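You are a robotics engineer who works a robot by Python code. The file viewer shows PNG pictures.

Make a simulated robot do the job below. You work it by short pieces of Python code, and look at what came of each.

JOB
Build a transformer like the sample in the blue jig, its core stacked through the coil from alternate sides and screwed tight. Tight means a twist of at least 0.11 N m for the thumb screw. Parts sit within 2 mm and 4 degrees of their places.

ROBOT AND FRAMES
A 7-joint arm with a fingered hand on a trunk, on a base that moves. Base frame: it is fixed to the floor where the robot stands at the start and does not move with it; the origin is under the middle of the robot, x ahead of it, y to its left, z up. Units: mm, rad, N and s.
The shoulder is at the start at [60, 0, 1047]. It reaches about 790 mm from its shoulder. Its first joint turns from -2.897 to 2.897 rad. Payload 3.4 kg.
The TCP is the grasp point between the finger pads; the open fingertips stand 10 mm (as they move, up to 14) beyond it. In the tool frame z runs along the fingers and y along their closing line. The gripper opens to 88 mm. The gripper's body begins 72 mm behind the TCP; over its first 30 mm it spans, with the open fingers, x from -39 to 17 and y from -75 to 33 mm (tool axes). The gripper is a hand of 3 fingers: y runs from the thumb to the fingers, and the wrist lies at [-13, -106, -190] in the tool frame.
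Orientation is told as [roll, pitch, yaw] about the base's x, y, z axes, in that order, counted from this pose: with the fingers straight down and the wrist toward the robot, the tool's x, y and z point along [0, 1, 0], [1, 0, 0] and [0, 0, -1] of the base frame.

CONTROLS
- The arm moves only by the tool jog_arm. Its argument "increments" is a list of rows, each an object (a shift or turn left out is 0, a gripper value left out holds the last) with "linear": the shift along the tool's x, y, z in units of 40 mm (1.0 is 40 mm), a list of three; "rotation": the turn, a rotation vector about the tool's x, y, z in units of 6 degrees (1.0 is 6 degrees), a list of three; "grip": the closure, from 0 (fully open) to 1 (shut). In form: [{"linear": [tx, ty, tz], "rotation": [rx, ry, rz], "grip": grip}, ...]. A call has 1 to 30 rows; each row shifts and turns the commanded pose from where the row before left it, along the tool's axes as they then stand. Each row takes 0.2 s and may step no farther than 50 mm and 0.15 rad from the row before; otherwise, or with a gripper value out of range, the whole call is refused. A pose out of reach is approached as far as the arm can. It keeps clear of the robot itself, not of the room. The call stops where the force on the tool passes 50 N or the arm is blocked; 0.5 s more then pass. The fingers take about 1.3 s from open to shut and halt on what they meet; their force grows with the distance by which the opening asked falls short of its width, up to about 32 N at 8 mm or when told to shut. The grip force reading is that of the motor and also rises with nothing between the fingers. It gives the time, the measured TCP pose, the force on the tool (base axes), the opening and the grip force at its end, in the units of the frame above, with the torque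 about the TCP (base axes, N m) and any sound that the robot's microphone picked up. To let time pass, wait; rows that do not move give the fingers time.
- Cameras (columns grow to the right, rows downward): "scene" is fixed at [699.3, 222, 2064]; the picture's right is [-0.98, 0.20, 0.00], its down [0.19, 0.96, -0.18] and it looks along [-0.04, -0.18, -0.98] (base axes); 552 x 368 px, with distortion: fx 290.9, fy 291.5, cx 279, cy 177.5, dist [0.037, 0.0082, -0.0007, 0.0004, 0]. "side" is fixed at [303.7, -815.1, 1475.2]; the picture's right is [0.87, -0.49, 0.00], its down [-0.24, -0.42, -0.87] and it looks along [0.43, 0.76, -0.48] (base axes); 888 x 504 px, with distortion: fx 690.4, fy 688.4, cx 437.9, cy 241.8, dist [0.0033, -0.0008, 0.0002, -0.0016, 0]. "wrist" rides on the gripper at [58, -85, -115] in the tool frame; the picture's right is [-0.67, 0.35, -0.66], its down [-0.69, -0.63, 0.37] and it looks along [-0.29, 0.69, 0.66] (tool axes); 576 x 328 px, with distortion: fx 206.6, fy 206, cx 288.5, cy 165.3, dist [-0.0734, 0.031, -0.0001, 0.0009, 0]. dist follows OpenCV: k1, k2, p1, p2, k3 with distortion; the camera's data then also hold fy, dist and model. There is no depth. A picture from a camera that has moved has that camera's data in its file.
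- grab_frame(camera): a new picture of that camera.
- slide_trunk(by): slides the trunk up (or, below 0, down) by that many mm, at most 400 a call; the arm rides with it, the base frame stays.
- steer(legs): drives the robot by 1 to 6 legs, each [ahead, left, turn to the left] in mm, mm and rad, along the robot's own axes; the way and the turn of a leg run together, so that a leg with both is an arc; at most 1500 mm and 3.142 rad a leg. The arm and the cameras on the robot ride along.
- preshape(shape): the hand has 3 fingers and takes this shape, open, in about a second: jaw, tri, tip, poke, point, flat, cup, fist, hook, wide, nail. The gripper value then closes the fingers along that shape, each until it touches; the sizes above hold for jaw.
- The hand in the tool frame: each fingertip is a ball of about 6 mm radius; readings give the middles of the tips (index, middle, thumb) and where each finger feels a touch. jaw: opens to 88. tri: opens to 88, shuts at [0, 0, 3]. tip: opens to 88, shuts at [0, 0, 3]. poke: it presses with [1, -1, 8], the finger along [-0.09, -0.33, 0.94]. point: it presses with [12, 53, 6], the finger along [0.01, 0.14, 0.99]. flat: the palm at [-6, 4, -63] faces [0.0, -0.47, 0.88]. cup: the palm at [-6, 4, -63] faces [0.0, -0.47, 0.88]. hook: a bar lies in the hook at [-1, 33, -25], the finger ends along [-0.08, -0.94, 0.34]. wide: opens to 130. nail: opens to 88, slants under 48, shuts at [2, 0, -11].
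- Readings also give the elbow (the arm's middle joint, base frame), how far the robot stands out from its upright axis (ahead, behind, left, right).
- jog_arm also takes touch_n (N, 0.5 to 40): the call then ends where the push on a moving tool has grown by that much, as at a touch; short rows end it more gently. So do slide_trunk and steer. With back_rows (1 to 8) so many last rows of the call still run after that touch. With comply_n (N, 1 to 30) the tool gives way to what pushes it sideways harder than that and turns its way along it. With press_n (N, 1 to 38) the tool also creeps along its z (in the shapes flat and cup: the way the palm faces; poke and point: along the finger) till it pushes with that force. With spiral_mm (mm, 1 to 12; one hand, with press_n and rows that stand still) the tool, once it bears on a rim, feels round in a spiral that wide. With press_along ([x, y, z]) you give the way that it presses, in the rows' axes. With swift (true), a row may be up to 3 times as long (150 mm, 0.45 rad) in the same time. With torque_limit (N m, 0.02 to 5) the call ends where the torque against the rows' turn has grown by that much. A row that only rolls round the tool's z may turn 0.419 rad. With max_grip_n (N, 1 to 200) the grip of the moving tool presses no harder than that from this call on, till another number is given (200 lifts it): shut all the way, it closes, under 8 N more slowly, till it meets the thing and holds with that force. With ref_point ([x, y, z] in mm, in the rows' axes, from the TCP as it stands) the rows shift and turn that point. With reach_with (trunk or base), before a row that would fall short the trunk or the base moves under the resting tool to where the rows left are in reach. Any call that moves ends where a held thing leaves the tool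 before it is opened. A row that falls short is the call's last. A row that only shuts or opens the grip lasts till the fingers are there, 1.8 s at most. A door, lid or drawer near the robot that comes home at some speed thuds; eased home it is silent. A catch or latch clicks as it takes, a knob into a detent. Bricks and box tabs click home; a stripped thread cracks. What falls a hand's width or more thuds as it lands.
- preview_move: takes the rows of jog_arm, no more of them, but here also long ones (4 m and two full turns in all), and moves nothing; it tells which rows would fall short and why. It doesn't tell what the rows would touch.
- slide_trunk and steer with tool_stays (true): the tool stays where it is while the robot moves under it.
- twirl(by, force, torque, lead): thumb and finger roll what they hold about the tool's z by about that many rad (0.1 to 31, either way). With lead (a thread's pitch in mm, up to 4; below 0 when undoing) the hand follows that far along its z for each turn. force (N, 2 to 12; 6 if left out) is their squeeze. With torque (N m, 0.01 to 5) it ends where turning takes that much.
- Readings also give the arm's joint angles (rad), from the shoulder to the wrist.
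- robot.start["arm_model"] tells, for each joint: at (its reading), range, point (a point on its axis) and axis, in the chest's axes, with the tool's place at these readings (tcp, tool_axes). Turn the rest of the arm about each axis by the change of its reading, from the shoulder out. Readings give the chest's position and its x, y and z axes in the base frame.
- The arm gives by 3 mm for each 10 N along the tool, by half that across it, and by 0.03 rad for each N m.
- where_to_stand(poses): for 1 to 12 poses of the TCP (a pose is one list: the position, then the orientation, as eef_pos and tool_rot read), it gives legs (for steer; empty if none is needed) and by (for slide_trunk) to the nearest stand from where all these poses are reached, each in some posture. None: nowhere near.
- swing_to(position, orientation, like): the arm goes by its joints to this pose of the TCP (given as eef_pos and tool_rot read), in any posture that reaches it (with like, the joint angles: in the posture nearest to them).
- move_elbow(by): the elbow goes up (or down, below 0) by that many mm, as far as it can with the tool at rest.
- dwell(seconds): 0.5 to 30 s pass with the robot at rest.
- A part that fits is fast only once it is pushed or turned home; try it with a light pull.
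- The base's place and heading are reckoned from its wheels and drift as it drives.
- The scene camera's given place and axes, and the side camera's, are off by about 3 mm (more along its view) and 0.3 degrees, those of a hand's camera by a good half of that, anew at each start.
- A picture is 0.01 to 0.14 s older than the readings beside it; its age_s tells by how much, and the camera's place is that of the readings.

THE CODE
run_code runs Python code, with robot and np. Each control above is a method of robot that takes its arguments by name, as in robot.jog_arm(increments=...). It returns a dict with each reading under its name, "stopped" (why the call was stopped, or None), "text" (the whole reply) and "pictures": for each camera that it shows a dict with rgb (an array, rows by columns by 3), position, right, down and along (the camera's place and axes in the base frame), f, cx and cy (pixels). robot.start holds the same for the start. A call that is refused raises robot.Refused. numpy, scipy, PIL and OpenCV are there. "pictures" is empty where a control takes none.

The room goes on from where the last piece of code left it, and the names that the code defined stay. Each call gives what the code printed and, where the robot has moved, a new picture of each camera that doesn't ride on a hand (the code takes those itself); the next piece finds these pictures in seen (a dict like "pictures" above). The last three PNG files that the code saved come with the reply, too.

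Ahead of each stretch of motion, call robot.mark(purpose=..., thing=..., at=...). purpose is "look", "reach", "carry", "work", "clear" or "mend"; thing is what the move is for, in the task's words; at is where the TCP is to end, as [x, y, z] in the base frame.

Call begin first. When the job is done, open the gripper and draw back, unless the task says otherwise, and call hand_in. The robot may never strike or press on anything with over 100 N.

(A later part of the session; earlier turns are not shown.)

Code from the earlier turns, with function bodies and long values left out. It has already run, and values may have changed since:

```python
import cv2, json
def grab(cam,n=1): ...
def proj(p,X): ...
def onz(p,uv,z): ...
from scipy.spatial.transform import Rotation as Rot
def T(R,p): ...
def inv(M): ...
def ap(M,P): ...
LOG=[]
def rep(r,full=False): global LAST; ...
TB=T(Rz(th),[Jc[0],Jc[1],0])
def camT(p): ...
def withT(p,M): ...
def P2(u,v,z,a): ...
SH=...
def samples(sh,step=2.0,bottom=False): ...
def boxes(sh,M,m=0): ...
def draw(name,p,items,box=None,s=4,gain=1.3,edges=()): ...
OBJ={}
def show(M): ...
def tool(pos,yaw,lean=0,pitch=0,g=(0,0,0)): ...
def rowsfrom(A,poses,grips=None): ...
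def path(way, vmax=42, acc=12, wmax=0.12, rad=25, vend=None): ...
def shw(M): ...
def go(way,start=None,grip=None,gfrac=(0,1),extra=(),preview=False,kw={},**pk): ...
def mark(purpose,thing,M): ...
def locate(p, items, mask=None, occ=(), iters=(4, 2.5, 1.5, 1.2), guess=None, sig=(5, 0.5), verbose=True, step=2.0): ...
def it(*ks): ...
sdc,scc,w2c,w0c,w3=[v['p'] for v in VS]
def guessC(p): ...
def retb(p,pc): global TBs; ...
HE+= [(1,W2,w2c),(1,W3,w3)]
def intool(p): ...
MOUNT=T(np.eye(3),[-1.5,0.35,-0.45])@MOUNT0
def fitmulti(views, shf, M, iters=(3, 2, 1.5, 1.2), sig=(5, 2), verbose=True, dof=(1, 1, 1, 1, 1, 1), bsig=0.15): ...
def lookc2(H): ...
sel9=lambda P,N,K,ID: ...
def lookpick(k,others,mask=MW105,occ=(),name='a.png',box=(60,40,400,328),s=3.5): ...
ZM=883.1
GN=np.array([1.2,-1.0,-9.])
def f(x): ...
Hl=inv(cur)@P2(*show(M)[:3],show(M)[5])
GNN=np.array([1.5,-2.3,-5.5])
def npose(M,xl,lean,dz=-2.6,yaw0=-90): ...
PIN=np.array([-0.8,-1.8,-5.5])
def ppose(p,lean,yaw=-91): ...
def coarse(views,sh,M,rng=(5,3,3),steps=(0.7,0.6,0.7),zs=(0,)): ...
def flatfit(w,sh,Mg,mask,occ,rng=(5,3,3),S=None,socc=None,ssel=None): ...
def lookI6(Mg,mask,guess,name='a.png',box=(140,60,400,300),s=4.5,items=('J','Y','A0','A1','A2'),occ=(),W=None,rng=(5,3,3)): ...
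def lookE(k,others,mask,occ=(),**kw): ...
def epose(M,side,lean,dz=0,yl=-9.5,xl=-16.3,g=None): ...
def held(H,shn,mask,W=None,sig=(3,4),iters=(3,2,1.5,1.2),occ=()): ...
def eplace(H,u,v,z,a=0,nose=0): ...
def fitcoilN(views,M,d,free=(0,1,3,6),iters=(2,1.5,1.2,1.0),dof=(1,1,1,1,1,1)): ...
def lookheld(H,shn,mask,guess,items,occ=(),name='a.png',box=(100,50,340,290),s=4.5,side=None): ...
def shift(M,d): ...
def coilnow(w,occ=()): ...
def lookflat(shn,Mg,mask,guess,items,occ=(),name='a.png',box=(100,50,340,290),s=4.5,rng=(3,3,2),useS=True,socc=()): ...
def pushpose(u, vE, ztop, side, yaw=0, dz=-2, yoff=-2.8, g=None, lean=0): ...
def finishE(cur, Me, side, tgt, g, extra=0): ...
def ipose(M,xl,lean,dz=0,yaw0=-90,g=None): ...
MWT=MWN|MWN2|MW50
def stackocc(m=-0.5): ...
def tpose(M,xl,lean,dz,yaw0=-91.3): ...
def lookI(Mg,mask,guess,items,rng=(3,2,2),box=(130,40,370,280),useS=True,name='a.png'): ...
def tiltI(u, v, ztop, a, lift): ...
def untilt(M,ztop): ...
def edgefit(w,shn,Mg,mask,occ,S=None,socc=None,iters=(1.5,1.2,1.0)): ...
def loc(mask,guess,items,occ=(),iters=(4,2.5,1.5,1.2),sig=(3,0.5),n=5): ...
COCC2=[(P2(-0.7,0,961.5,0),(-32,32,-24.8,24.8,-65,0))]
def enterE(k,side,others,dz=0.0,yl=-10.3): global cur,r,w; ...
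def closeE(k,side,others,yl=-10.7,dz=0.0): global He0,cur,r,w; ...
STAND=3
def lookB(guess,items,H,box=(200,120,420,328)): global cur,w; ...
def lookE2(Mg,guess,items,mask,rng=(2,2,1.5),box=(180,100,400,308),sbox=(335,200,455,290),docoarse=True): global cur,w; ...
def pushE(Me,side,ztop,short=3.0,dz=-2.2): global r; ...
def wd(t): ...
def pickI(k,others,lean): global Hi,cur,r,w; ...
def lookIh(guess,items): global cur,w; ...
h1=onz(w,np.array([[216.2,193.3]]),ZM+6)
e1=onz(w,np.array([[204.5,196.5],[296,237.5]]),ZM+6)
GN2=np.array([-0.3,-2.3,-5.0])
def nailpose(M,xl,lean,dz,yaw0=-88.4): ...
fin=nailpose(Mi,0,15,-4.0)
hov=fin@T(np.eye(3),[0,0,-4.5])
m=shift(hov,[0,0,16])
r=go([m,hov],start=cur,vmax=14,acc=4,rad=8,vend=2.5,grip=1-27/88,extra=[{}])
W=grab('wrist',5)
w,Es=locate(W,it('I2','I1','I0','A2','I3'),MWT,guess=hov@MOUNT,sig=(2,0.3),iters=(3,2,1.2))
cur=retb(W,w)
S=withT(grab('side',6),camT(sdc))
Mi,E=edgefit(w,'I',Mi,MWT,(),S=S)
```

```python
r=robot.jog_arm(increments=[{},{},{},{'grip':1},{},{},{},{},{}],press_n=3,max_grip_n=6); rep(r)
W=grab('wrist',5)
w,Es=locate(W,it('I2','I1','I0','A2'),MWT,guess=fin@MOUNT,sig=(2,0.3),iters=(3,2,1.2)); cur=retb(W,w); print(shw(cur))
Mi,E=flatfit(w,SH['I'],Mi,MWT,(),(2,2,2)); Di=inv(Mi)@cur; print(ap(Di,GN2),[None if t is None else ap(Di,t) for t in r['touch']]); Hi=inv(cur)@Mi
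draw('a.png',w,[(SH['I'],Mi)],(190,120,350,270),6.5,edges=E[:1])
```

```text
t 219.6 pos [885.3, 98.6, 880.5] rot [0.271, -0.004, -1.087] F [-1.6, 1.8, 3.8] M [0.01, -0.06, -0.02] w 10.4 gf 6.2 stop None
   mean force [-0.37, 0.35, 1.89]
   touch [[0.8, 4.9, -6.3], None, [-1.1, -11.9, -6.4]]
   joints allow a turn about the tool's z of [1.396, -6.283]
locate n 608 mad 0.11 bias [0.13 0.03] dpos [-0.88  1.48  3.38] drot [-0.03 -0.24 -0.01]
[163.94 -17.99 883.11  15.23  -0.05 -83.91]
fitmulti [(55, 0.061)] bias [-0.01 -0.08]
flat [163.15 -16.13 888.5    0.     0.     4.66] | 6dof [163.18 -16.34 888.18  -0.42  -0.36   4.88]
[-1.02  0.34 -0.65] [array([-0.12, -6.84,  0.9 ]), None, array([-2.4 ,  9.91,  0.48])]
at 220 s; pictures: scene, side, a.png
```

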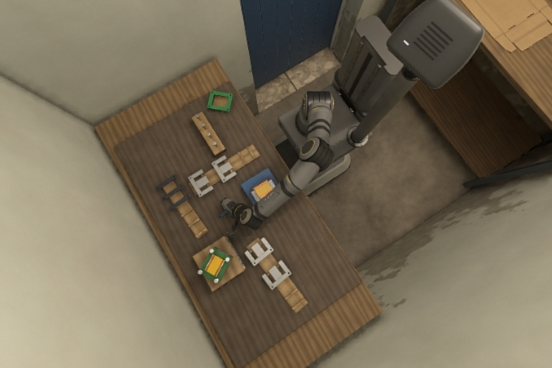

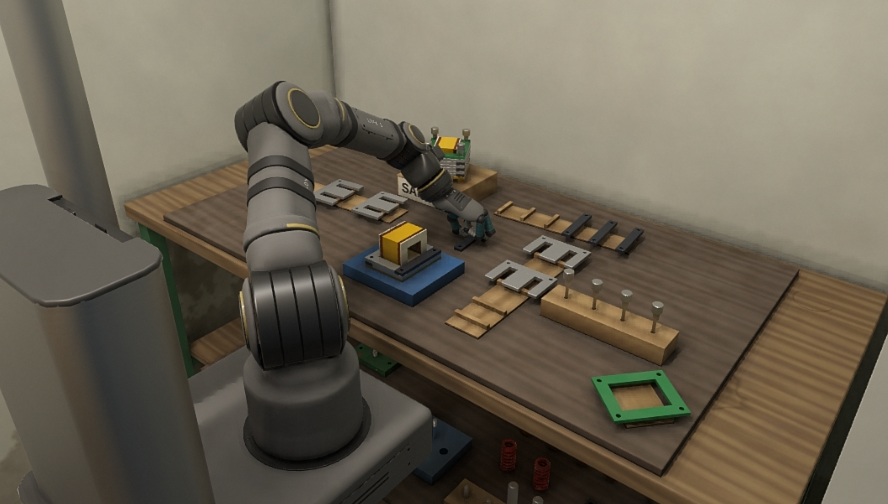

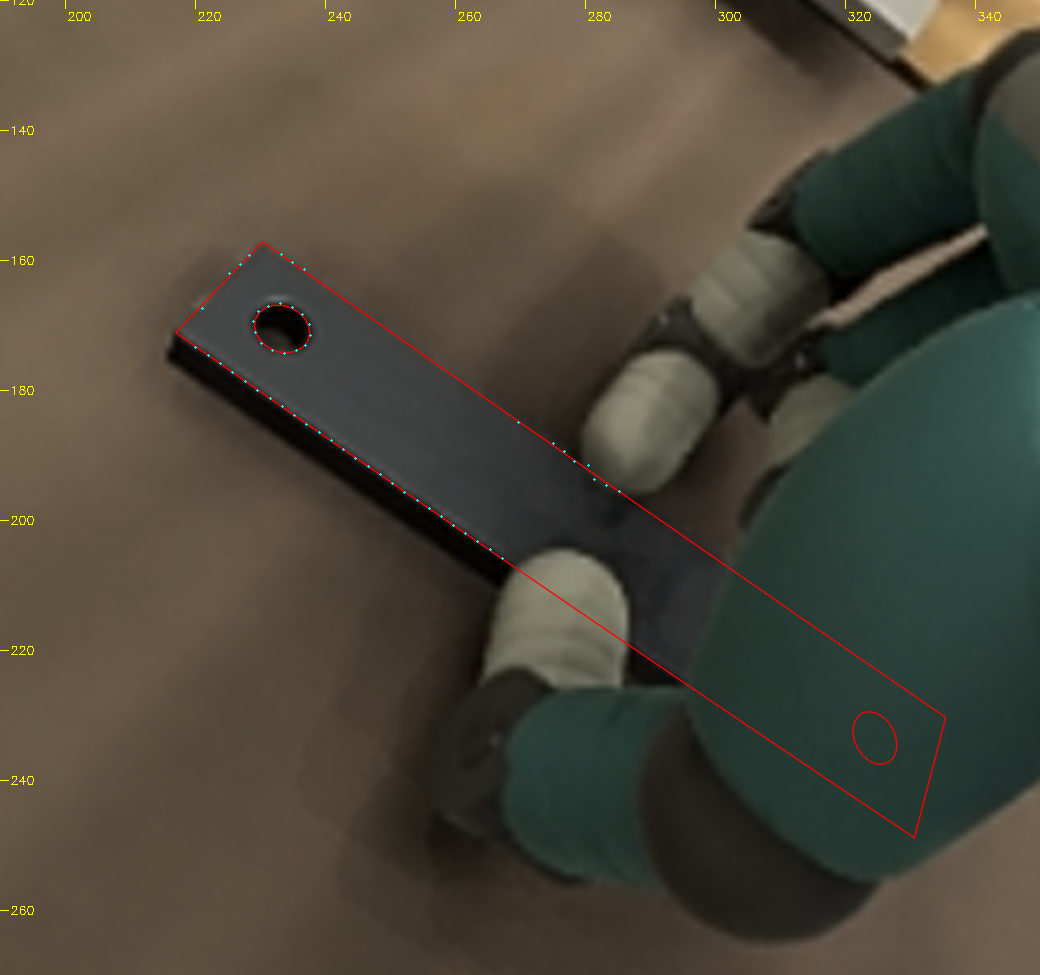

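```python
rows=[{'grip':1-25/88},{},{}]+[{'linear':[0,0,1.0/40]} for i in range(6)]
r=robot.jog_arm(increments=rows,touch_n=2.5); rep(r)
W=grab('wrist',5)
w,Es=locate(W,it('I2','I1','I0','A2'),MWT,guess=fin@MOUNT,sig=(2,0.3),iters=(3,2,1.2)); cur=retb(W,w); print(shw(cur))
Mi,E=flatfit(w,SH['I'],Mi,MWT,(),(2,2,2)); Di=inv(Mi)@cur; print(ap(Di,GN2),[None if t is None else ap(Di,t) for t in r.get('touch',[])])
```

```text
t 222.3 pos [885.3, 98.9, 878.5] rot [0.269, -0.004, -1.087] F [0.3, -0.7, 0.6] M [0.01, 0.03, -0.02] w 26.0 gf 0.1 stop stopped in row 7: the force on the tool changed by as much as was asked; the commanded pose now lies on the row's line, as far along as the tool got
   touch [None, None, [-2.1, -16.7, -5.1]]
   joints allow a turn about the tool's z of [1.396, -6.283]
   stopped in row 7 the force on the tool changed by as much as was asked; the commanded pose now lies on the row's line, as far along as the tool got
locate n 606 mad 0.111 bias [ 0.11 -0.  ] dpos [0.05 1.06 0.67] drot [-0.07 -0.17 -0.08]
[164.62 -18.5  880.48  15.16  -0.09 -83.99]
fitmulti [(57, 0.074)] bias [ 0.05 -0.07]
flat [163.16 -16.57 888.5    0.     0.     4.88] | 6dof [163.07 -15.96 889.36   0.05   0.65   4.41]
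[-0.35  0.23 -3.28] [None, None, array([-2.4 , 14.59, -3.68])]
at 222 s; pictures: scene, side
```

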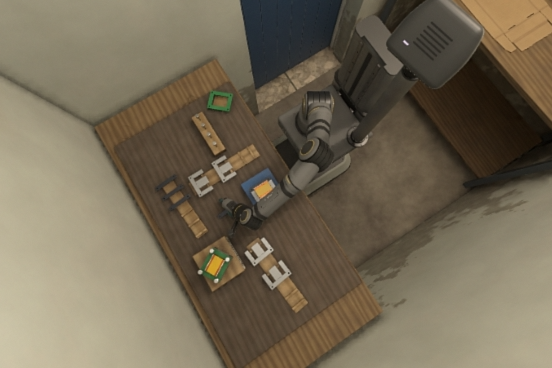

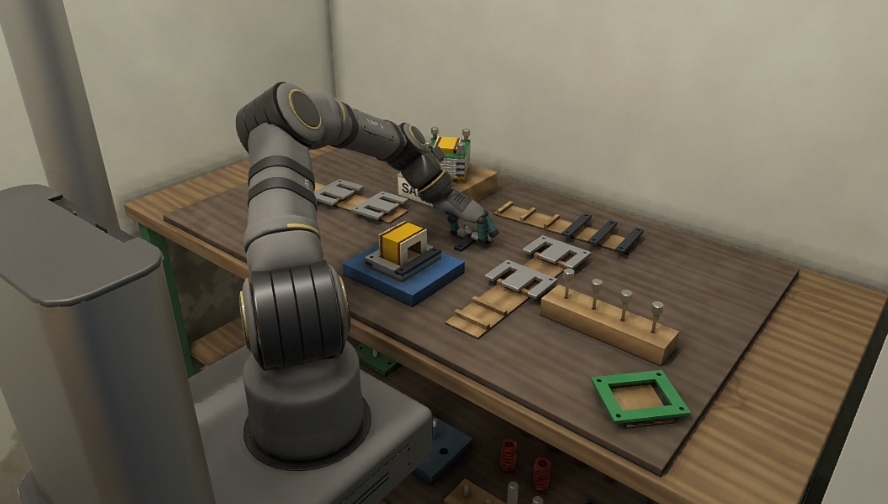

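```python
r=robot.jog_arm(increments=[{},{},{'grip':1},{},{},{},{}],press_n=3,max_grip_n=6); rep(r)
W=grab('wrist',5)
w,Es=locate(W,it('I2','I1','I0','A2'),MWT,guess=cur@MOUNT,sig=(2,0.3),iters=(3,2,1.2)); cur=retb(W,w); print(shw(cur))
Mi,E=flatfit(w,SH['I'],Mi,MWT,(),(2,2,2)); Di=inv(Mi)@cur; print(ap(Di,GN2),[None if t is None else ap(Di,t) for t in r['touch']]); Hi=inv(cur)@Mi; print(show(Hi))
up=shift(cur,[0,0,9]); r=go([up],start=cur,acc=2.5,extra=[{}])
Hi2,E,W=held(Hi,'I',MWT,sig=(2,5),iters=(4,3,2,1.2)); print(show(Hi2))
w,Es=locate(W,it('I2','I1','I0','A2'),MWT,guess=up@MOUNT,sig=(2,0.3),iters=(3,2,1.2)); cur=retb(W,w); print(shw(cur))
S=withT(grab('side',6),camT(sdc))
M6,E=fitmulti([(w,MWT,(),1,None),(S,None,(),1,None)],SH['I'],cur@Hi2,iters=(2,1.2),sig=(3,4)); print(show(M6),show(inv(cur)@M6))
draw('a.png',w,[(SH['I'],M6)],(190,120,350,270),6.5,edges=E[:1]); draw('b.png',S,[(SH['I'],M6)],(440,205,510,260),12,edges=E[1:])
```

```text
t 224.5 pos [885.1, 98.6, 878.3] rot [0.269, -0.004, -1.087] F [-1.4, 0.9, 5.0] M [0.03, 0.01, -0.04] w 10.4 gf 6.1 stop None
   mean force [-0.6, 0.2, 2.71]
   touch [[1.5, 4.7, -8.2], None, [-0.6, -11.2, -8.3]]
   joints allow a turn about the tool's z of [1.396, -6.283]
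locate n 608 mad 0.116 bias [ 0.11 -0.  ] dpos [-0.06  0.76 -0.45] drot [ 0.02 -0.04  0.04]
[164.72 -17.7  879.99  15.21  -0.07 -83.94]
fitmulti [(53, 0.059)] bias [-0.01 -0.08]
flat [163.19 -15.68 888.5    0.     0.     5.14] | 6dof [163.13 -15.52 888.71   0.16  -0.09   5.18]
[-0.3   0.13 -3.77] [array([ 0.71, -6.85, -0.2 ]), None, array([-1.6 ,  9.01, -0.67])]
[  0.97  -2.16  -8.56 179.82 -15.21   0.95]
t 225.6 pos [885.8, 98.5, 885.1] rot [0.269, -0.008, -1.087] F [0.6, 0.0, -1.3] M [-0.02, -0.01, 0.01] w 11.0 gf 3.2 stop None
   touch [[0.4, 3.7, -5.8], None, [0.5, -11.7, -5.4]]
   joints allow a turn about the tool's z of [1.396, -6.283]
  now [165.57 -18.59 887.13  15.39  -0.26 -84.02] err [ 0.85 -0.89 -1.86] q [-0.99  0.93 -0.78  1.41 -0.12  0.99  2.08] tips [[3.2, 9.6, -10.3], [-7.6, -2.3, -46.8], [2.0, -16.5, -11.3]]
fit n 44 mad 0.073 bias [0.01 0.03] sd [0.23 1.54 1.15 1.31 0.89 1.26]
in hand [-1.35 -0.25  0.07 18.89 -1.69  4.49]
[  -0.32   -1.93   -8.98 -160.07  -13.48   -3.67]
locate n 612 mad 0.113 bias [ 0.09 -0.  ] dpos [ 0.43 -1.59 -2.64] drot [-0.05 -0.   -0.05]
[165.09 -19.38 886.42  15.2   -0.12 -83.99]
fitmulti [(43, 0.097), (74, 0.334)] bias [ 0.02  0.06 -0.4  -0.09]
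[161.95 -17.23 895.78  19.4   -3.21  10.68] [  -0.33   -2.45   -9.8  -159.23  -11.93   -4.76]
at 226 s; pictures: scene, side, a.png, b.png
```

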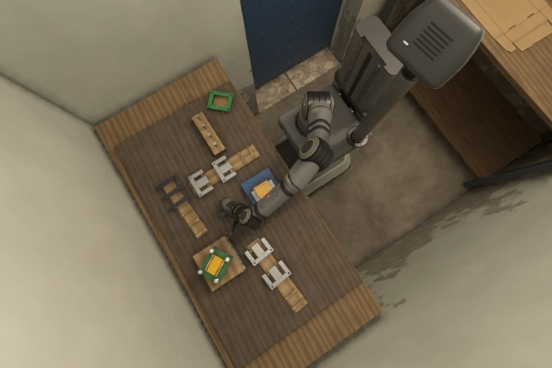

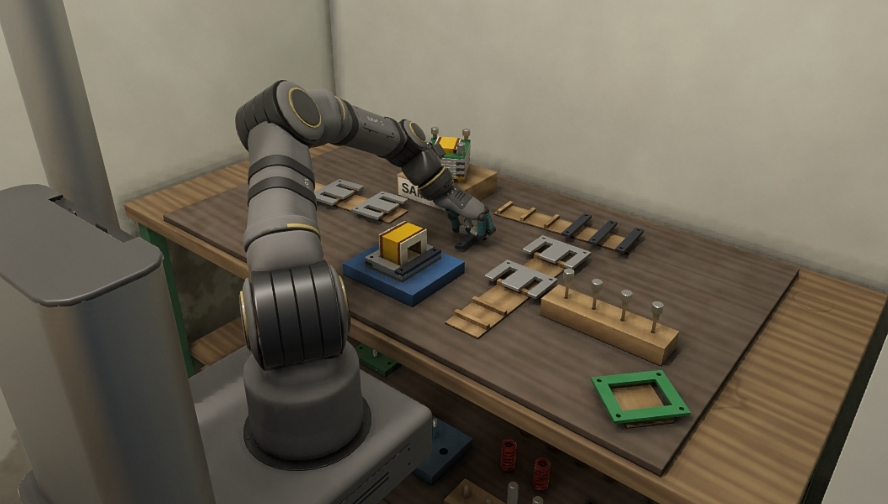

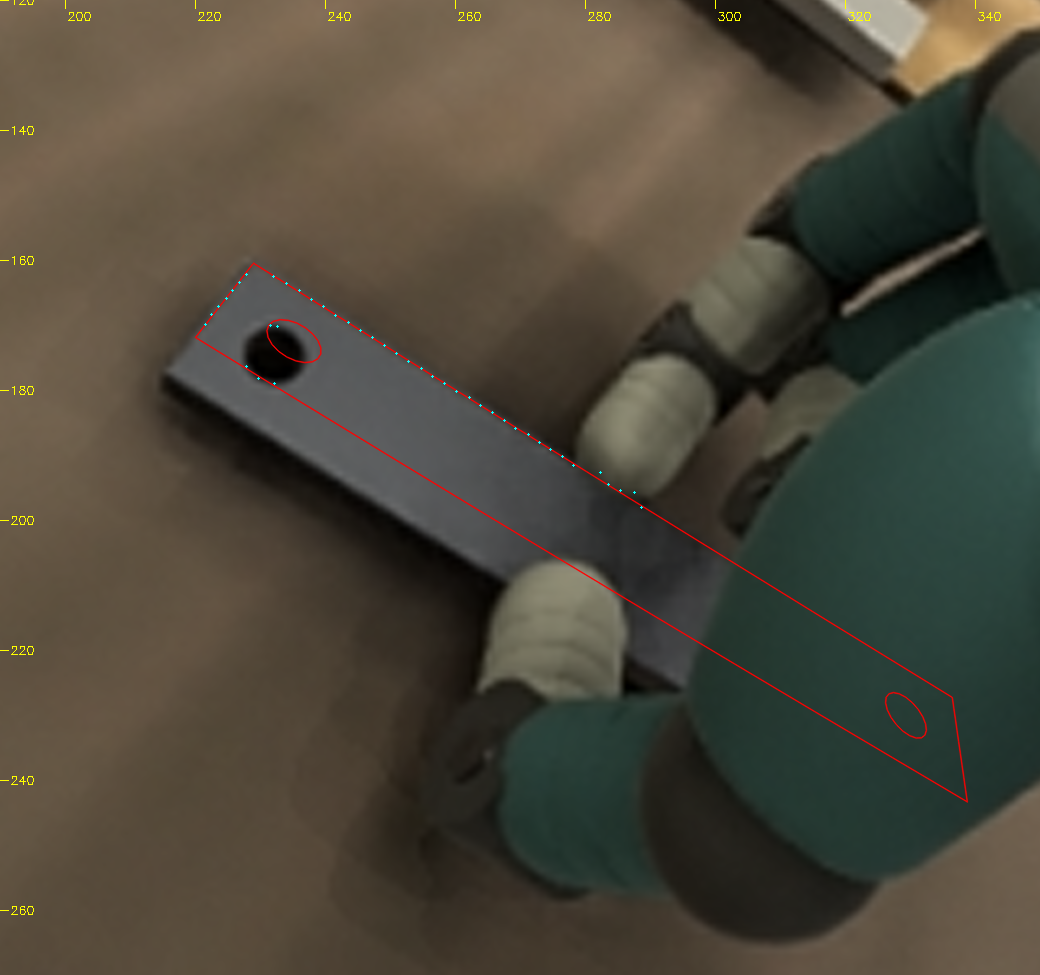

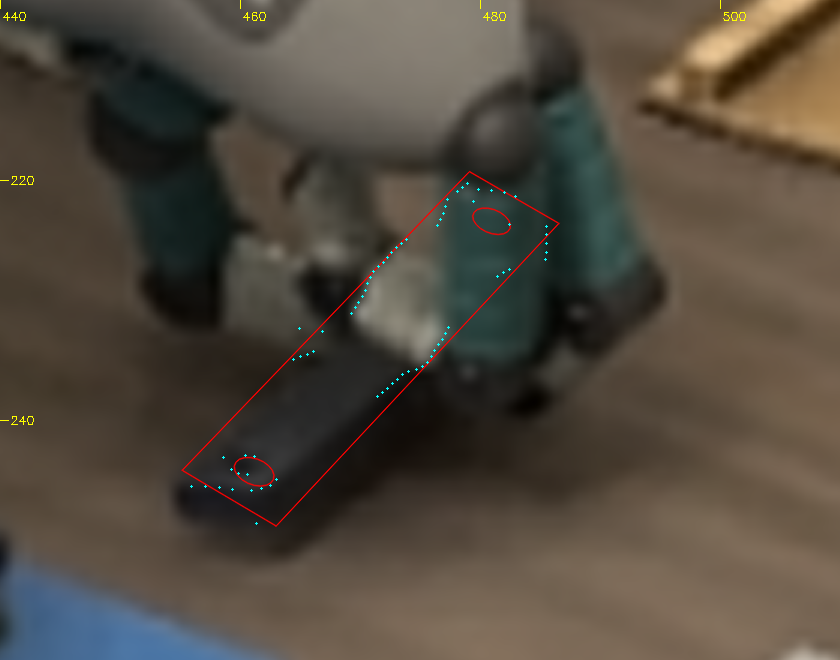

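```python
def gridfit(w,sh,M0,mask,cands):
    P,N,K,ID=samples(sh,2.0)
    g=np.log(cv2.GaussianBlur(w['f32'],(0,0),0.7)+25); gx=cv2.Sobel(g,cv2.CV_32F,1,0,ksize=3)/8; gy=cv2.Sobel(g,cv2.CV_32F,0,1,ksize=3)/8
    Pw=ap(M0,P); a=proj(w,Pw); ai=np.clip(np.round(a).astype(int),0,[575,327]); ok=~mask[ai[:,1],ai[:,0]]; P=P[ok];N=N[ok];K=K[ok]
    out=[]
    for x in cands:
        M=M0@T(np.eye(3),[0,0,-3])@T(Rot.from_euler('xyz',x[3:],degrees=True).as_matrix(),x[:3])@T(np.eye(3),[0,0,3])
        Pw=ap(M,P); a=proj(w,Pw); t=proj(w,Pw+.1*np.cross(N@M[:3,:3].T,M[:3,2]))-a; t/=np.linalg.norm(t,axis=1,keepdims=True)
        af=a.astype(np.float32)[None]
        G=cv2.remap(gx,af[...,0],af[...,1],cv2.INTER_LINEAR)[0]*t[:,1:2]-cv2.remap(gy,af[...,0],af[...,1],cv2.INTER_LINEAR)[0]*t[:,0:1]
        out.append(((np.minimum(np.linalg.norm(G,axis=1),0.15)*np.where(K==1,2,1)).sum(),x,M))
    out.sort(key=lambda o:-o[0]); return out
import itertools
cands=[np.array([dx,0,dz,ro,pi,ya],float) for dx in (-1,0,1) for dz in (0,-1.5,-3,-4.5) for ro in (0,-6,-12,-18) for pi in (-4,-2,0,2,4) for ya in (-2,0,2)]
o=gridfit(w,SH['I'],cur@Hi,MWT,cands); print([(round(a[0],2),a[1]) for a in o[:4]])
M6,E=fitmulti([(w,MWT,(),1,None),(S,None,(),0.7,lambda P,N,K,ID:P[:,0]<-12)],SH['I'],o[0][2],iters=(1.5,1.2,1),sig=(2,4)); print(show(M6),show(inv(cur)@M6), show(inv(cur@Hi)@M6))
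draw('a.png',w,[(SH['I'],M6)],(190,120,350,270),6.5,edges=E[:1]); draw('b.png',S,[(SH['I'],M6)],(440,205,510,260),12,edges=E[1:])
```

```text
[(np.float64(10.89), array([ 0.,  0., -3., -6.,  4.,  0.])), (np.float64(10.88), array([  0.,   0.,  -3., -12.,   2.,   2.])), (np.float64(10.88), array([  0.,   0.,  -3., -18.,   2.,   2.])), (np.float64(10.88), array([ -1. ,   0. ,  -1.5, -12. ,   4. ,   2. ]))]
fitmulti [(76, 0.053), (41, 0.085)] bias [-0.04 -0.18  0.    0.  ]
[163.05 -16.51 891.99 -10.76   1.63   7.03] [ -0.2   -3.06  -5.84 169.64 -16.83  -1.07] [ -0.43   0.88  -2.93 -10.72   1.63   1.95]
at 226 s; pictures: a.png, b.png
```

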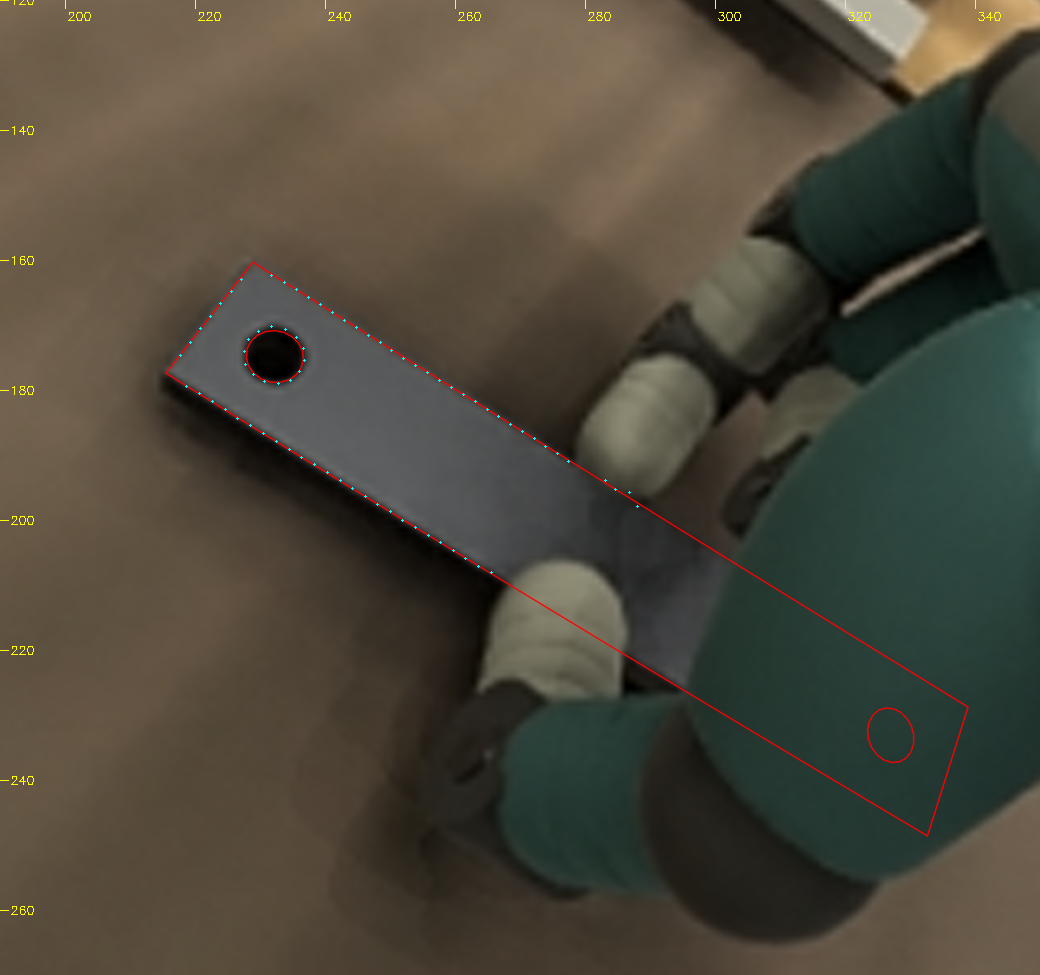

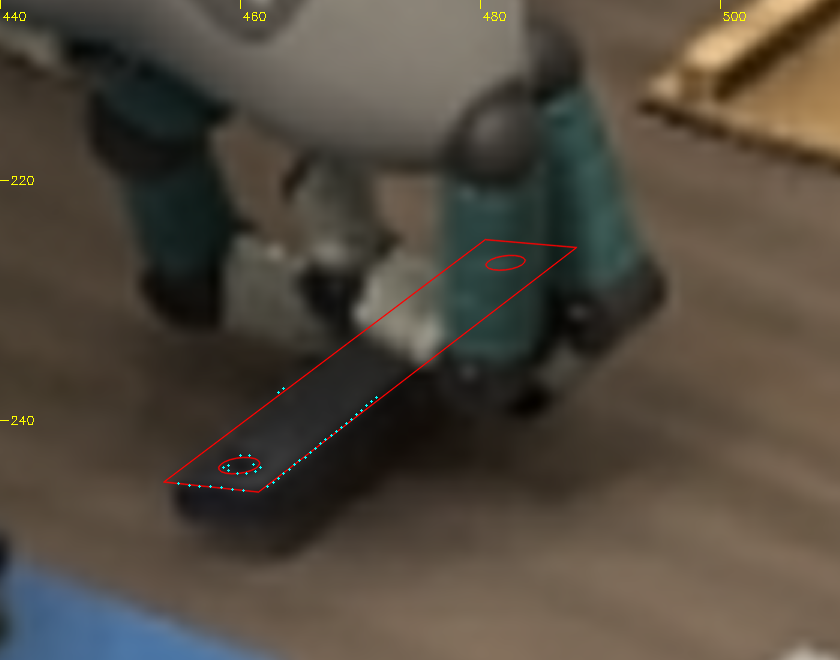

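```python
Hi=inv(cur)@M6; MIc=M6
def movedI(u,v,z,a=0):
    # hand pose that puts the held plate's middle there, tilt kept
    D=P2(u,v,z,a)@inv(P2(*ap(MIc,[0,0,0]),show(MIc)[5])); return D@CIc
CIc=cur.copy()
t=movedI(128,55,897,2)
mark('carry','I plate',movedI(-40,33,930,0))
r=go([t],start=cur,vmax=20,acc=4)
Hi2,E,W=held(Hi,'I',MWT,sig=(1,3),iters=(1.5,1.2))
draw('a.png',intool(W),[(SH['I'],Hi)],(190,120,350,270),6.5,edges=[E])
```

```text
t 227.8 pos [827.1, 151.3, 889.6] rot [0.264, -0.006, -1.172] F [0.8, -0.6, -1.2] M [0.02, 0.0, 0.05] w 9.2 gf 5.2 stop None
   touch [[-0.5, 4.7, -4.9], None, [-0.4, -11.7, -4.8]]
   joints allow a turn about the tool's z of [1.222, -6.283]
  now [129.57  51.89 891.19  15.17  -0.23 -88.88] err [-0.21 -0.07 -0.24] q [-1.1   0.97 -0.75  1.28 -0.08  1.21  2.23] tips [[3.2, 9.6, -10.3], [-7.4, -1.4, -48.9], [3.1, -14.8, -11.8]]
fit n 41 mad 0.285 bias [0.02 0.11] sd [0.42 0.44 0.95 1.59 2.2  1.14]
in hand [ 0.91 -0.82  0.24  0.54  1.49 -1.69]
at 228 s; pictures: scene, side, a.png
```

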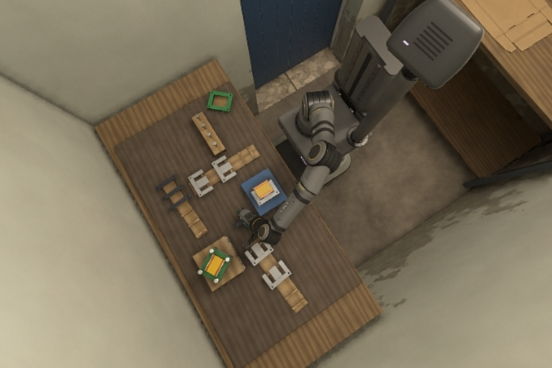

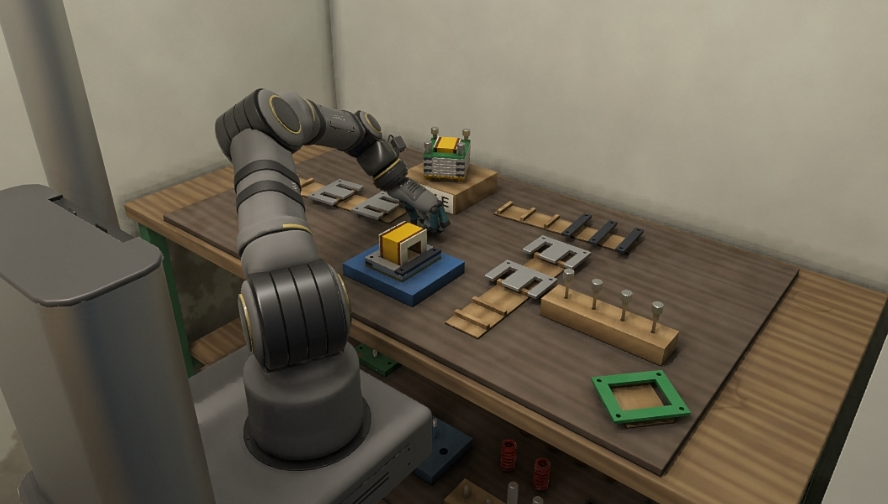

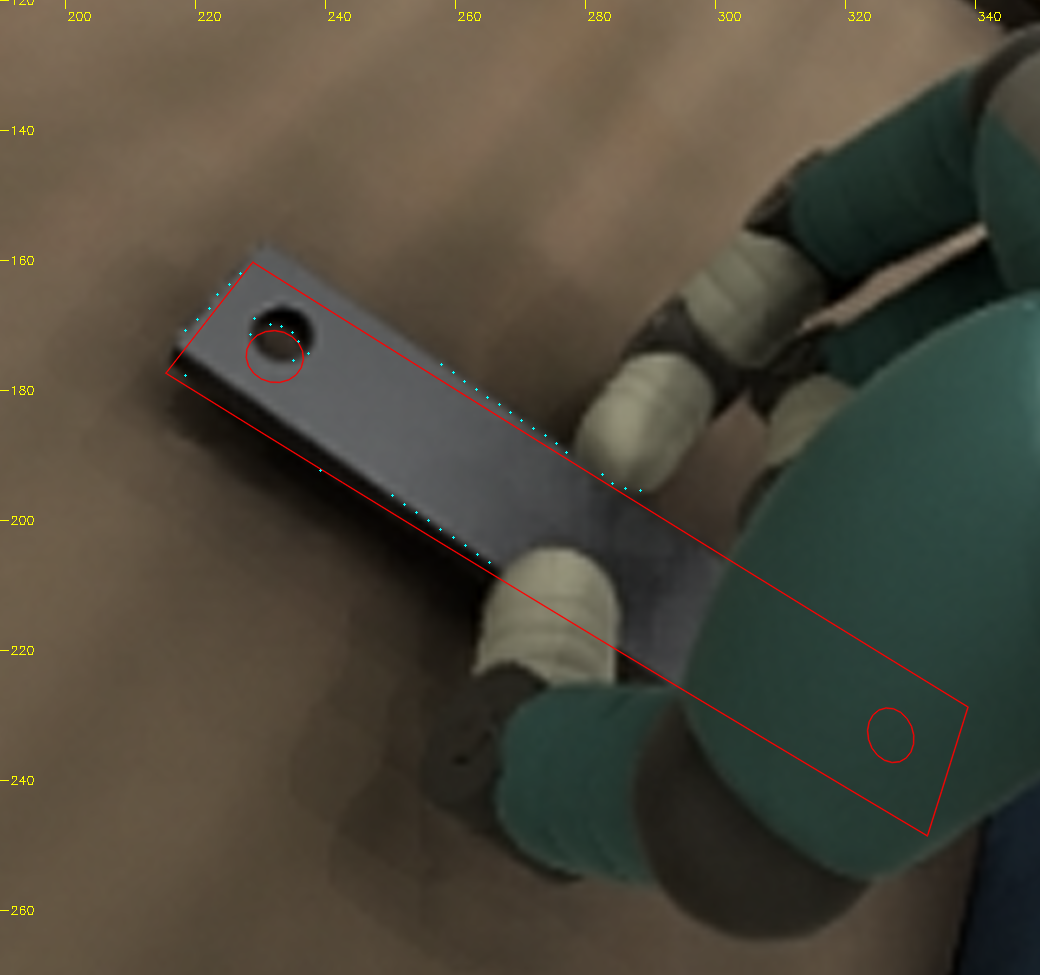

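```python
def heldI(H,W=None,wide=False):
    W=grab('wrist',5) if W is None else W; wt=intool(W)
    cands=[np.array([0,dy,dz,ro,pi,ya],float) for dy in (-1,0) for dz in (0,-1.2) for ro in (-4,0,4) for pi in ((-9,-6,-3,0,3,6,9) if wide else (-3,0,3)) for ya in (-4,-2,0,2)]
    o=gridfit(wt,SH['I'],H,MWT,cands)
    H2,E=fitmulti([(wt,MWT,(),1,None)],SH['I'],o[0][2],iters=(1.5,1.2,1),sig=(1,3)); print('slip',show(inv(H)@H2),'H',show(H2)); return H2,E,W
Hi2,E,W=heldI(Hi,W); cur=t
draw('b.png',intool(W),[(SH['I'],Hi2)],(190,120,350,270),5,edges=E)
Hi=Hi2; MIc=cur@Hi; CIc=cur.copy(); print(show(MIc))
w1=movedI(122,72,936,0); w2=movedI(60,86,940,0); w3=movedI(-54,86,940,0); w4=movedI(-44,39,936,0)
r=go([w1,w2,w3,w4],start=cur,vmax=22,acc=4,rad=20,vend=3)
if not r['stopped']:
    Hi2,E,W=heldI(Hi)
    w,Es=locate(W,it('J','B2','I4','A1','A2'),MWT,occ=COCC2+stackocc()+boxes(SH['I'],w4@Hi2,2),guess=w4@MOUNT,sig=(3,0.5),iters=(6,4,2.5,1.5,1.2)); cur=retb(W,w); HE.append((STAND,W,w))
    print('tcp',shw(cur),'I',show(cur@Hi2))
    draw('a.png',w,[(SH['I'],cur@Hi2)]+it('J','B2','I4','A1'),(130,40,370,280),4.5,edges=Es+E)
    Mb,E=edgefit(w,'E',OBJ['B2'][1],MWT,COCC2+boxes(SH['I'],cur@Hi2,1.5))
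```

```text
fitmulti [(75, 0.047)] bias [-0.07 -0.28]
slip [ 0.69 -0.57 -0.15  0.4  -0.25 -2.84] H [  0.46  -2.48  -5.59 169.22 -16.05   1.79]
[128.71  54.43 896.94 -10.43   0.85  -0.75]
t 231.9 pos [671.8, 74.2, 927.8] rot [0.266, -0.004, -1.161] F [0.3, 0.1, -0.2] M [0.0, 0.05, -0.01] w 9.1 gf 6.4 stop None
   touch [[-0.4, 5.8, -4.7], None, [-1.2, -10.6, -5.4]]
   joints allow a turn about the tool's z of [1.745, -1.222]
  now [-42.81  36.58 929.68  15.21  -0.11 -88.25] err [ 0.09  0.04 -0.81] q [-1.7   0.43 -0.92  2.01 -0.31  1.18  2.58] tips [[2.0, 9.0, -8.9], [-7.5, -1.9, -49.6], [2.9, -15.2, -12.1]]
fitmulti [(76, 0.055)] bias [ 0.04 -0.2 ]
slip [-0.59 -0.65  0.03  6.32  0.03  2.51] H [ -0.08  -1.86  -5.9  176.27 -16.53  -0.77]
locate n 660 mad 0.084 bias [ 0.13 -0.02] dpos [-0.02 -1.95 -1.55] drot [-0.03 -0.06  0.04]
tcp [-42.72  34.51 928.96  15.27  -0.15 -88.23] I [-44.41  36.34 934.63  -4.09   1.27   2.5 ]
fitmulti [(67, 0.039)] bias [-0.06  0.01]
fit [  -0.9    -0.14  922.      0.      0.   -179.83]
at 232 s; pictures: scene, side, b.png, a.png
```

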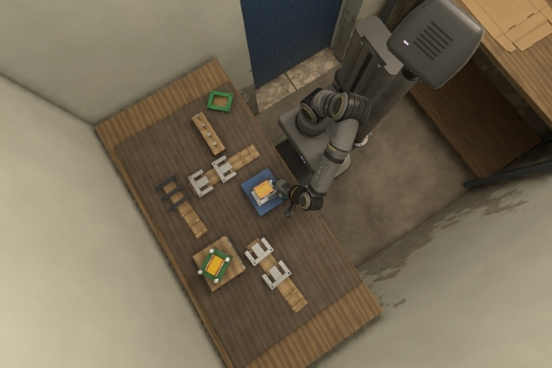

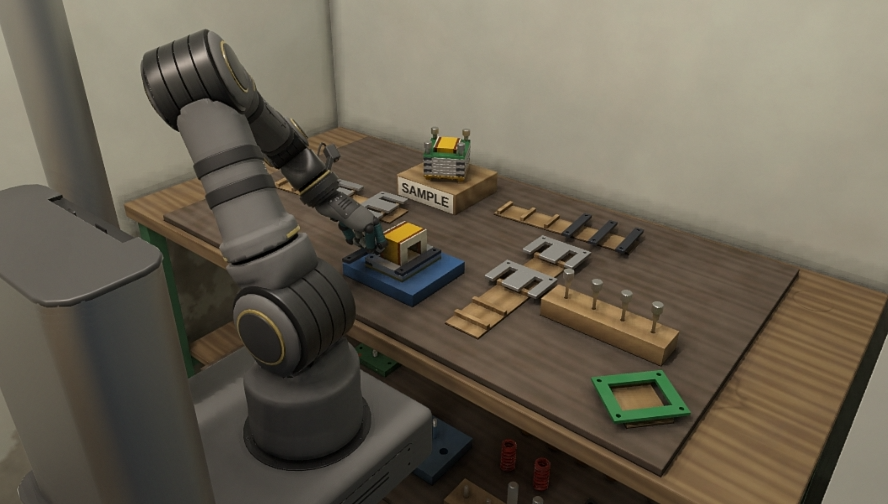

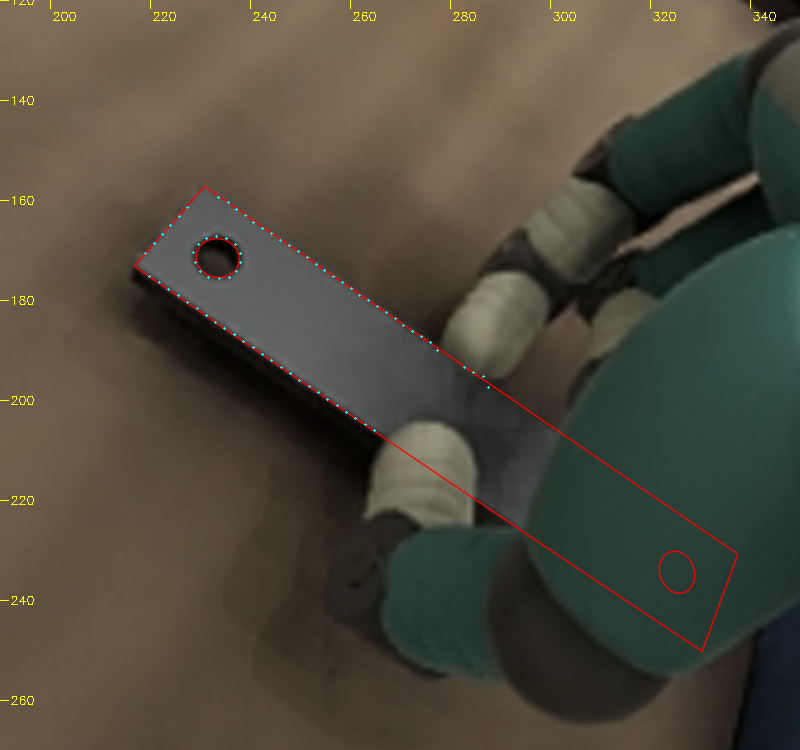

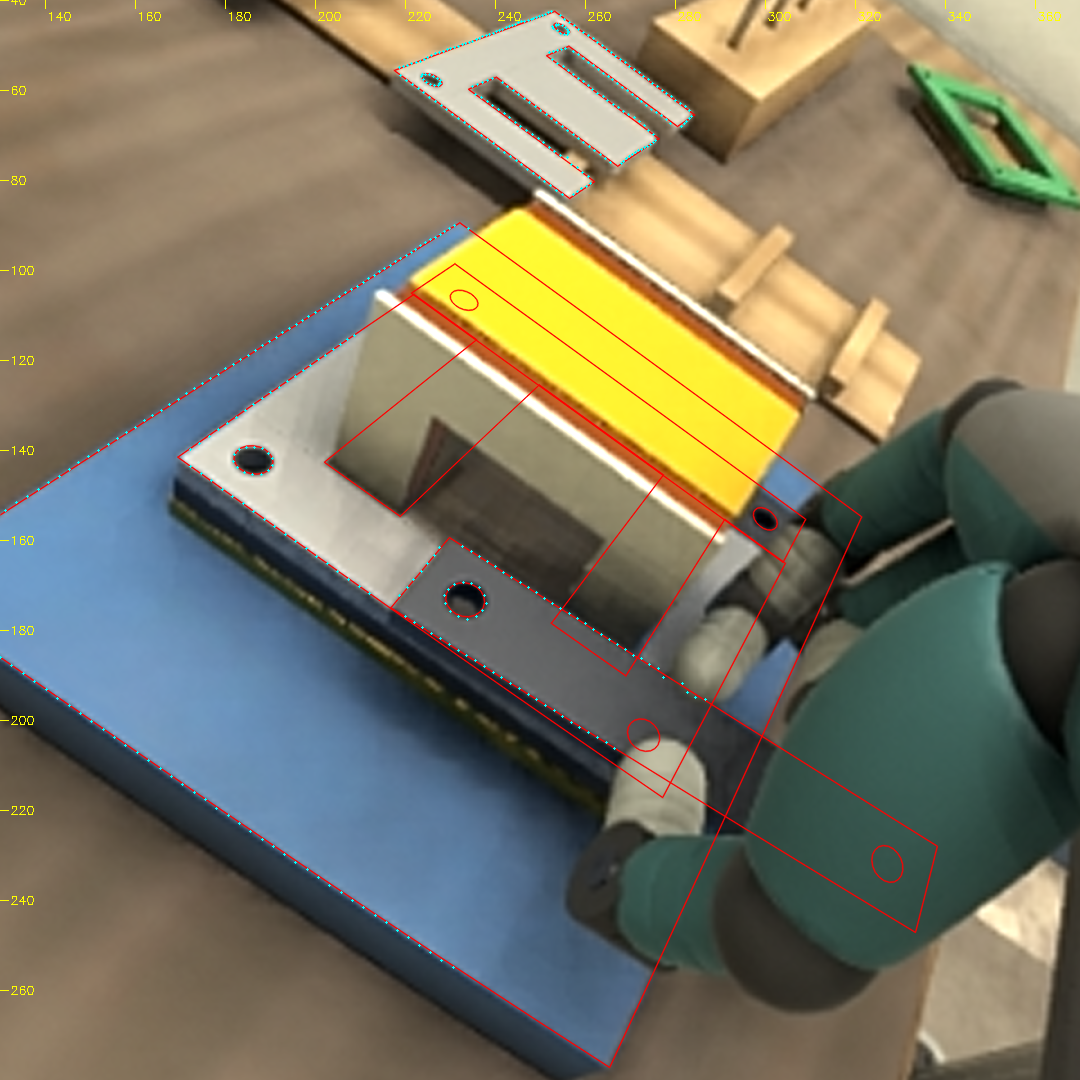

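```python
Hi=Hi2; MIc=cur@Hi; CIc=cur.copy()
dn=movedI(-40.5,33.4,928.9,0.9); print(shw(dn))
m=shift(dn,[-1,1,3])
r=robot.jog_arm(increments=rowsfrom(cur,path([cur,m,dn],acc=1.5,rad=2))+[{},{'grip':1-26/88},{},{}]); rep(r)
Mg=P2(-40.5,33.4,928,0.9)
GN3=np.array([-0.8,-2.0,-4.9])
def npose3(M,xl,lean,dz,yaw0=-88.6): return tool(ap(M,[xl,0,dz]),show(M)[5]+yaw0,lean,0,GN3)
e=npose3(Mg,-42,13,-1.0); print(shw(e)); mark('reach','I plate',e)
r=robot.jog_arm(increments=rowsfrom(dn,path([dn,e],vmax=14,acc=4))+[{}]); rep(r)
cur,Mi,w=lookI(Mg,MWT,e,('J','B2','I4','A1','A2'))
print(ap(inv(Mi)@cur,GN3))
```

```text
[-38.86  31.53 923.23  15.27  -0.15 -89.84]
t 234.8 pos [676.0, 73.5, 923.5] rot [0.268, -0.007, -1.192] F [0.8, 0.3, 0.2] M [0.0, 0.02, 0.0] w 26.3 gf 0.1 stop None
   mean force [-0.14, 0.17, -0.15]
   joints allow a turn about the tool's z of [1.745, -1.396]
[-80.53  30.82 922.41  13.     0.   -87.7 ]
t 236.6 pos [638.6, 56.8, 921.2] rot [0.23, -0.001, -1.155] F [-0.3, -0.6, -0.5] M [-0.01, -0.03, 0.03] w 26.3 gf 0.1 stop None
   joints allow a turn about the tool's z of [1.92, -1.047]
locate n 580 mad 0.106 bias [0.11 0.04] dpos [ 0.01 -0.32  1.93] drot [ 0.01  0.03 -0.07]
tcp [-80.68  30.55 924.33  12.97   0.01 -87.77]
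fitmulti [(125, 0.057), (36, 0.251)] bias [-0.1   0.06 -0.16  0.05]
flat [-40.55  34.09 928.     0.     0.     2.46] | 6dof [-40.66  34.13 928.06  -0.14  -0.26   2.63]
[-42.12   0.19   0.93]
at 237 s; pictures: scene, side, a.png, b.png
```

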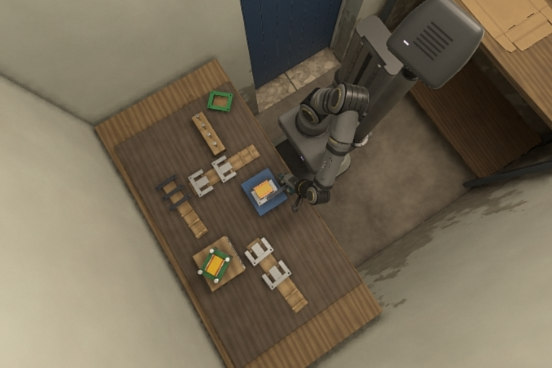

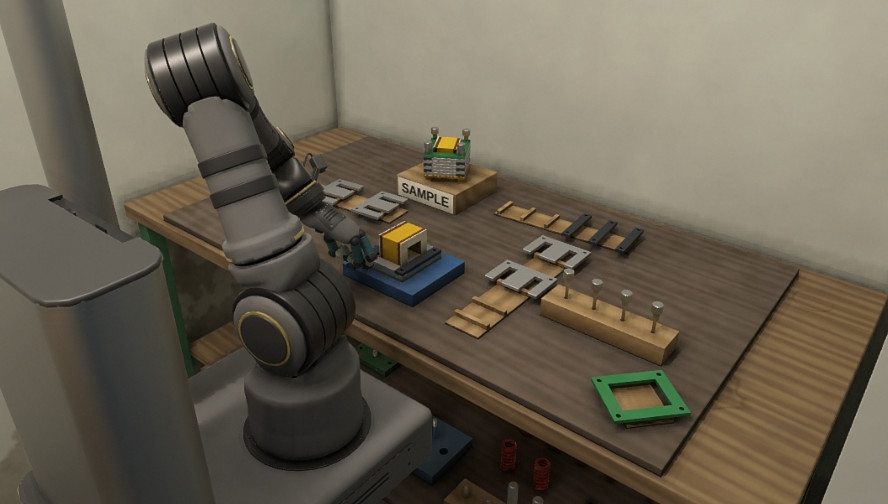

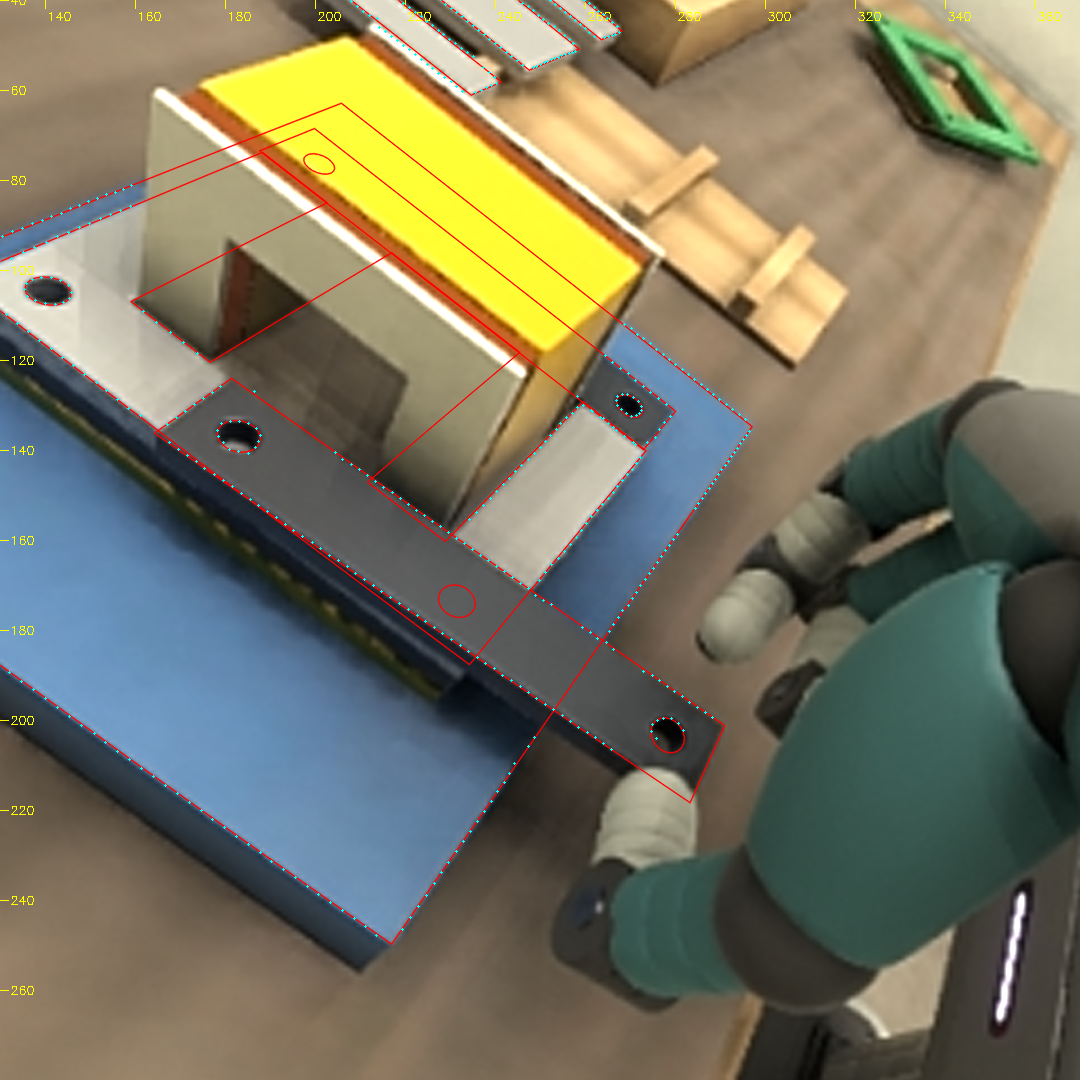

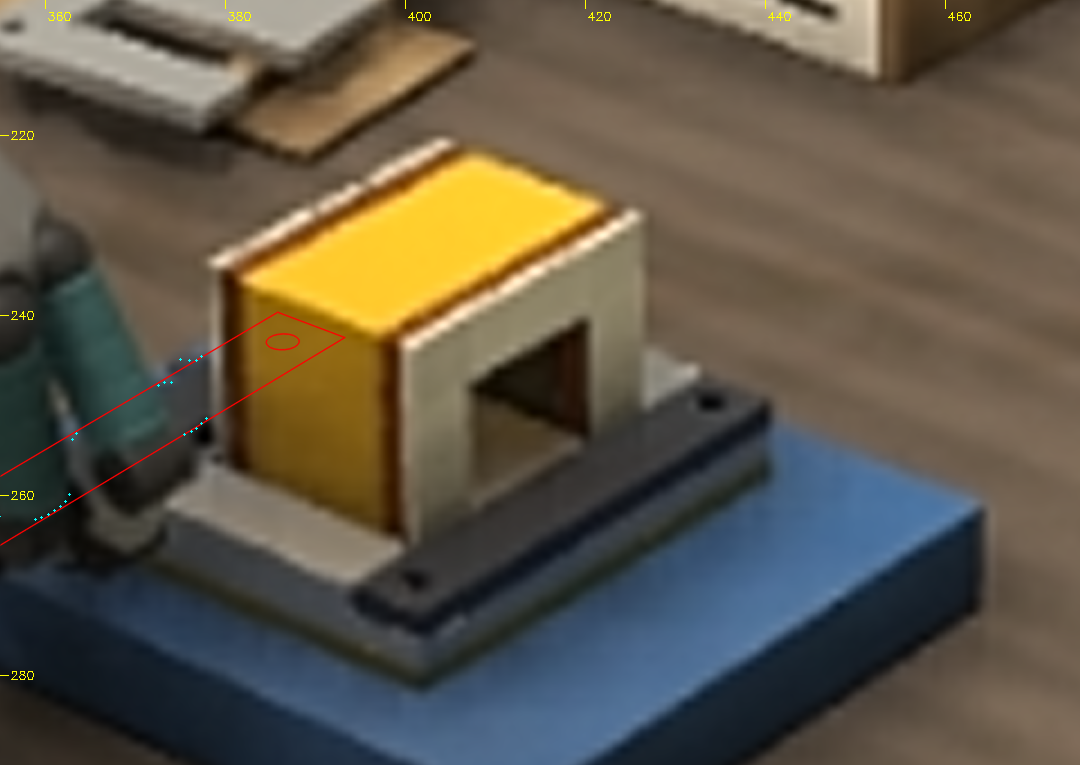

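```python
e=npose3(Mi,-42,13,-1.0); print(e[:3,3]-cur[:3,3])
rows=rowsfrom(cur,path([cur,e],acc=1.5))+[{'grip':1-18/88},{},{'grip':1},{},{},{}]
r=robot.jog_arm(increments=rows,max_grip_n=4.5); rep(r)
cur,Mi,w=lookI(Mi,MWT,e,('J','B2','I4','A1','A2'),rng=(1.5,1.5,2),useS=False)
Di=inv(Mi)@cur; print(ap(Di,GN3),[None if t is None else ap(Di,t) for t in r['touch']])
```

```text
[ 0.18 -0.13 -1.93]
t 240.0 pos [638.6, 56.8, 920.0] rot [0.23, -0.004, -1.128] F [1.3, 1.0, 0.4] M [0.02, 0.0, -0.01] w 10.8 gf 4.6 stop None
   mean force [-0.01, 0.06, 0.3]
   touch [[-0.5, 6.6, -5.2], None, [-1.3, -9.3, -5.0]]
   joints allow a turn about the tool's z of [1.92, -1.047]
locate n 575 mad 0.112 bias [0.12 0.02] dpos [ 0.39 -0.16 -0.28] drot [-0.04  0.03 -0.09]
tcp [-80.32  30.21 922.21  12.97  -0.04 -86.23]
fitmulti [(126, 0.073)] bias [0.12 0.  ]
flat [-39.8   34.08 928.     0.     0.     2.83] | 6dof [-39.84  34.39 928.45  -1.39   0.2    2.73]
[-42.58   0.1   -1.2 ] [array([-42.21,  -8.49,  -0.83]), None, array([-43.21,   7.39,  -1.22])]
at 240 s; pictures: scene, side, a.png
```

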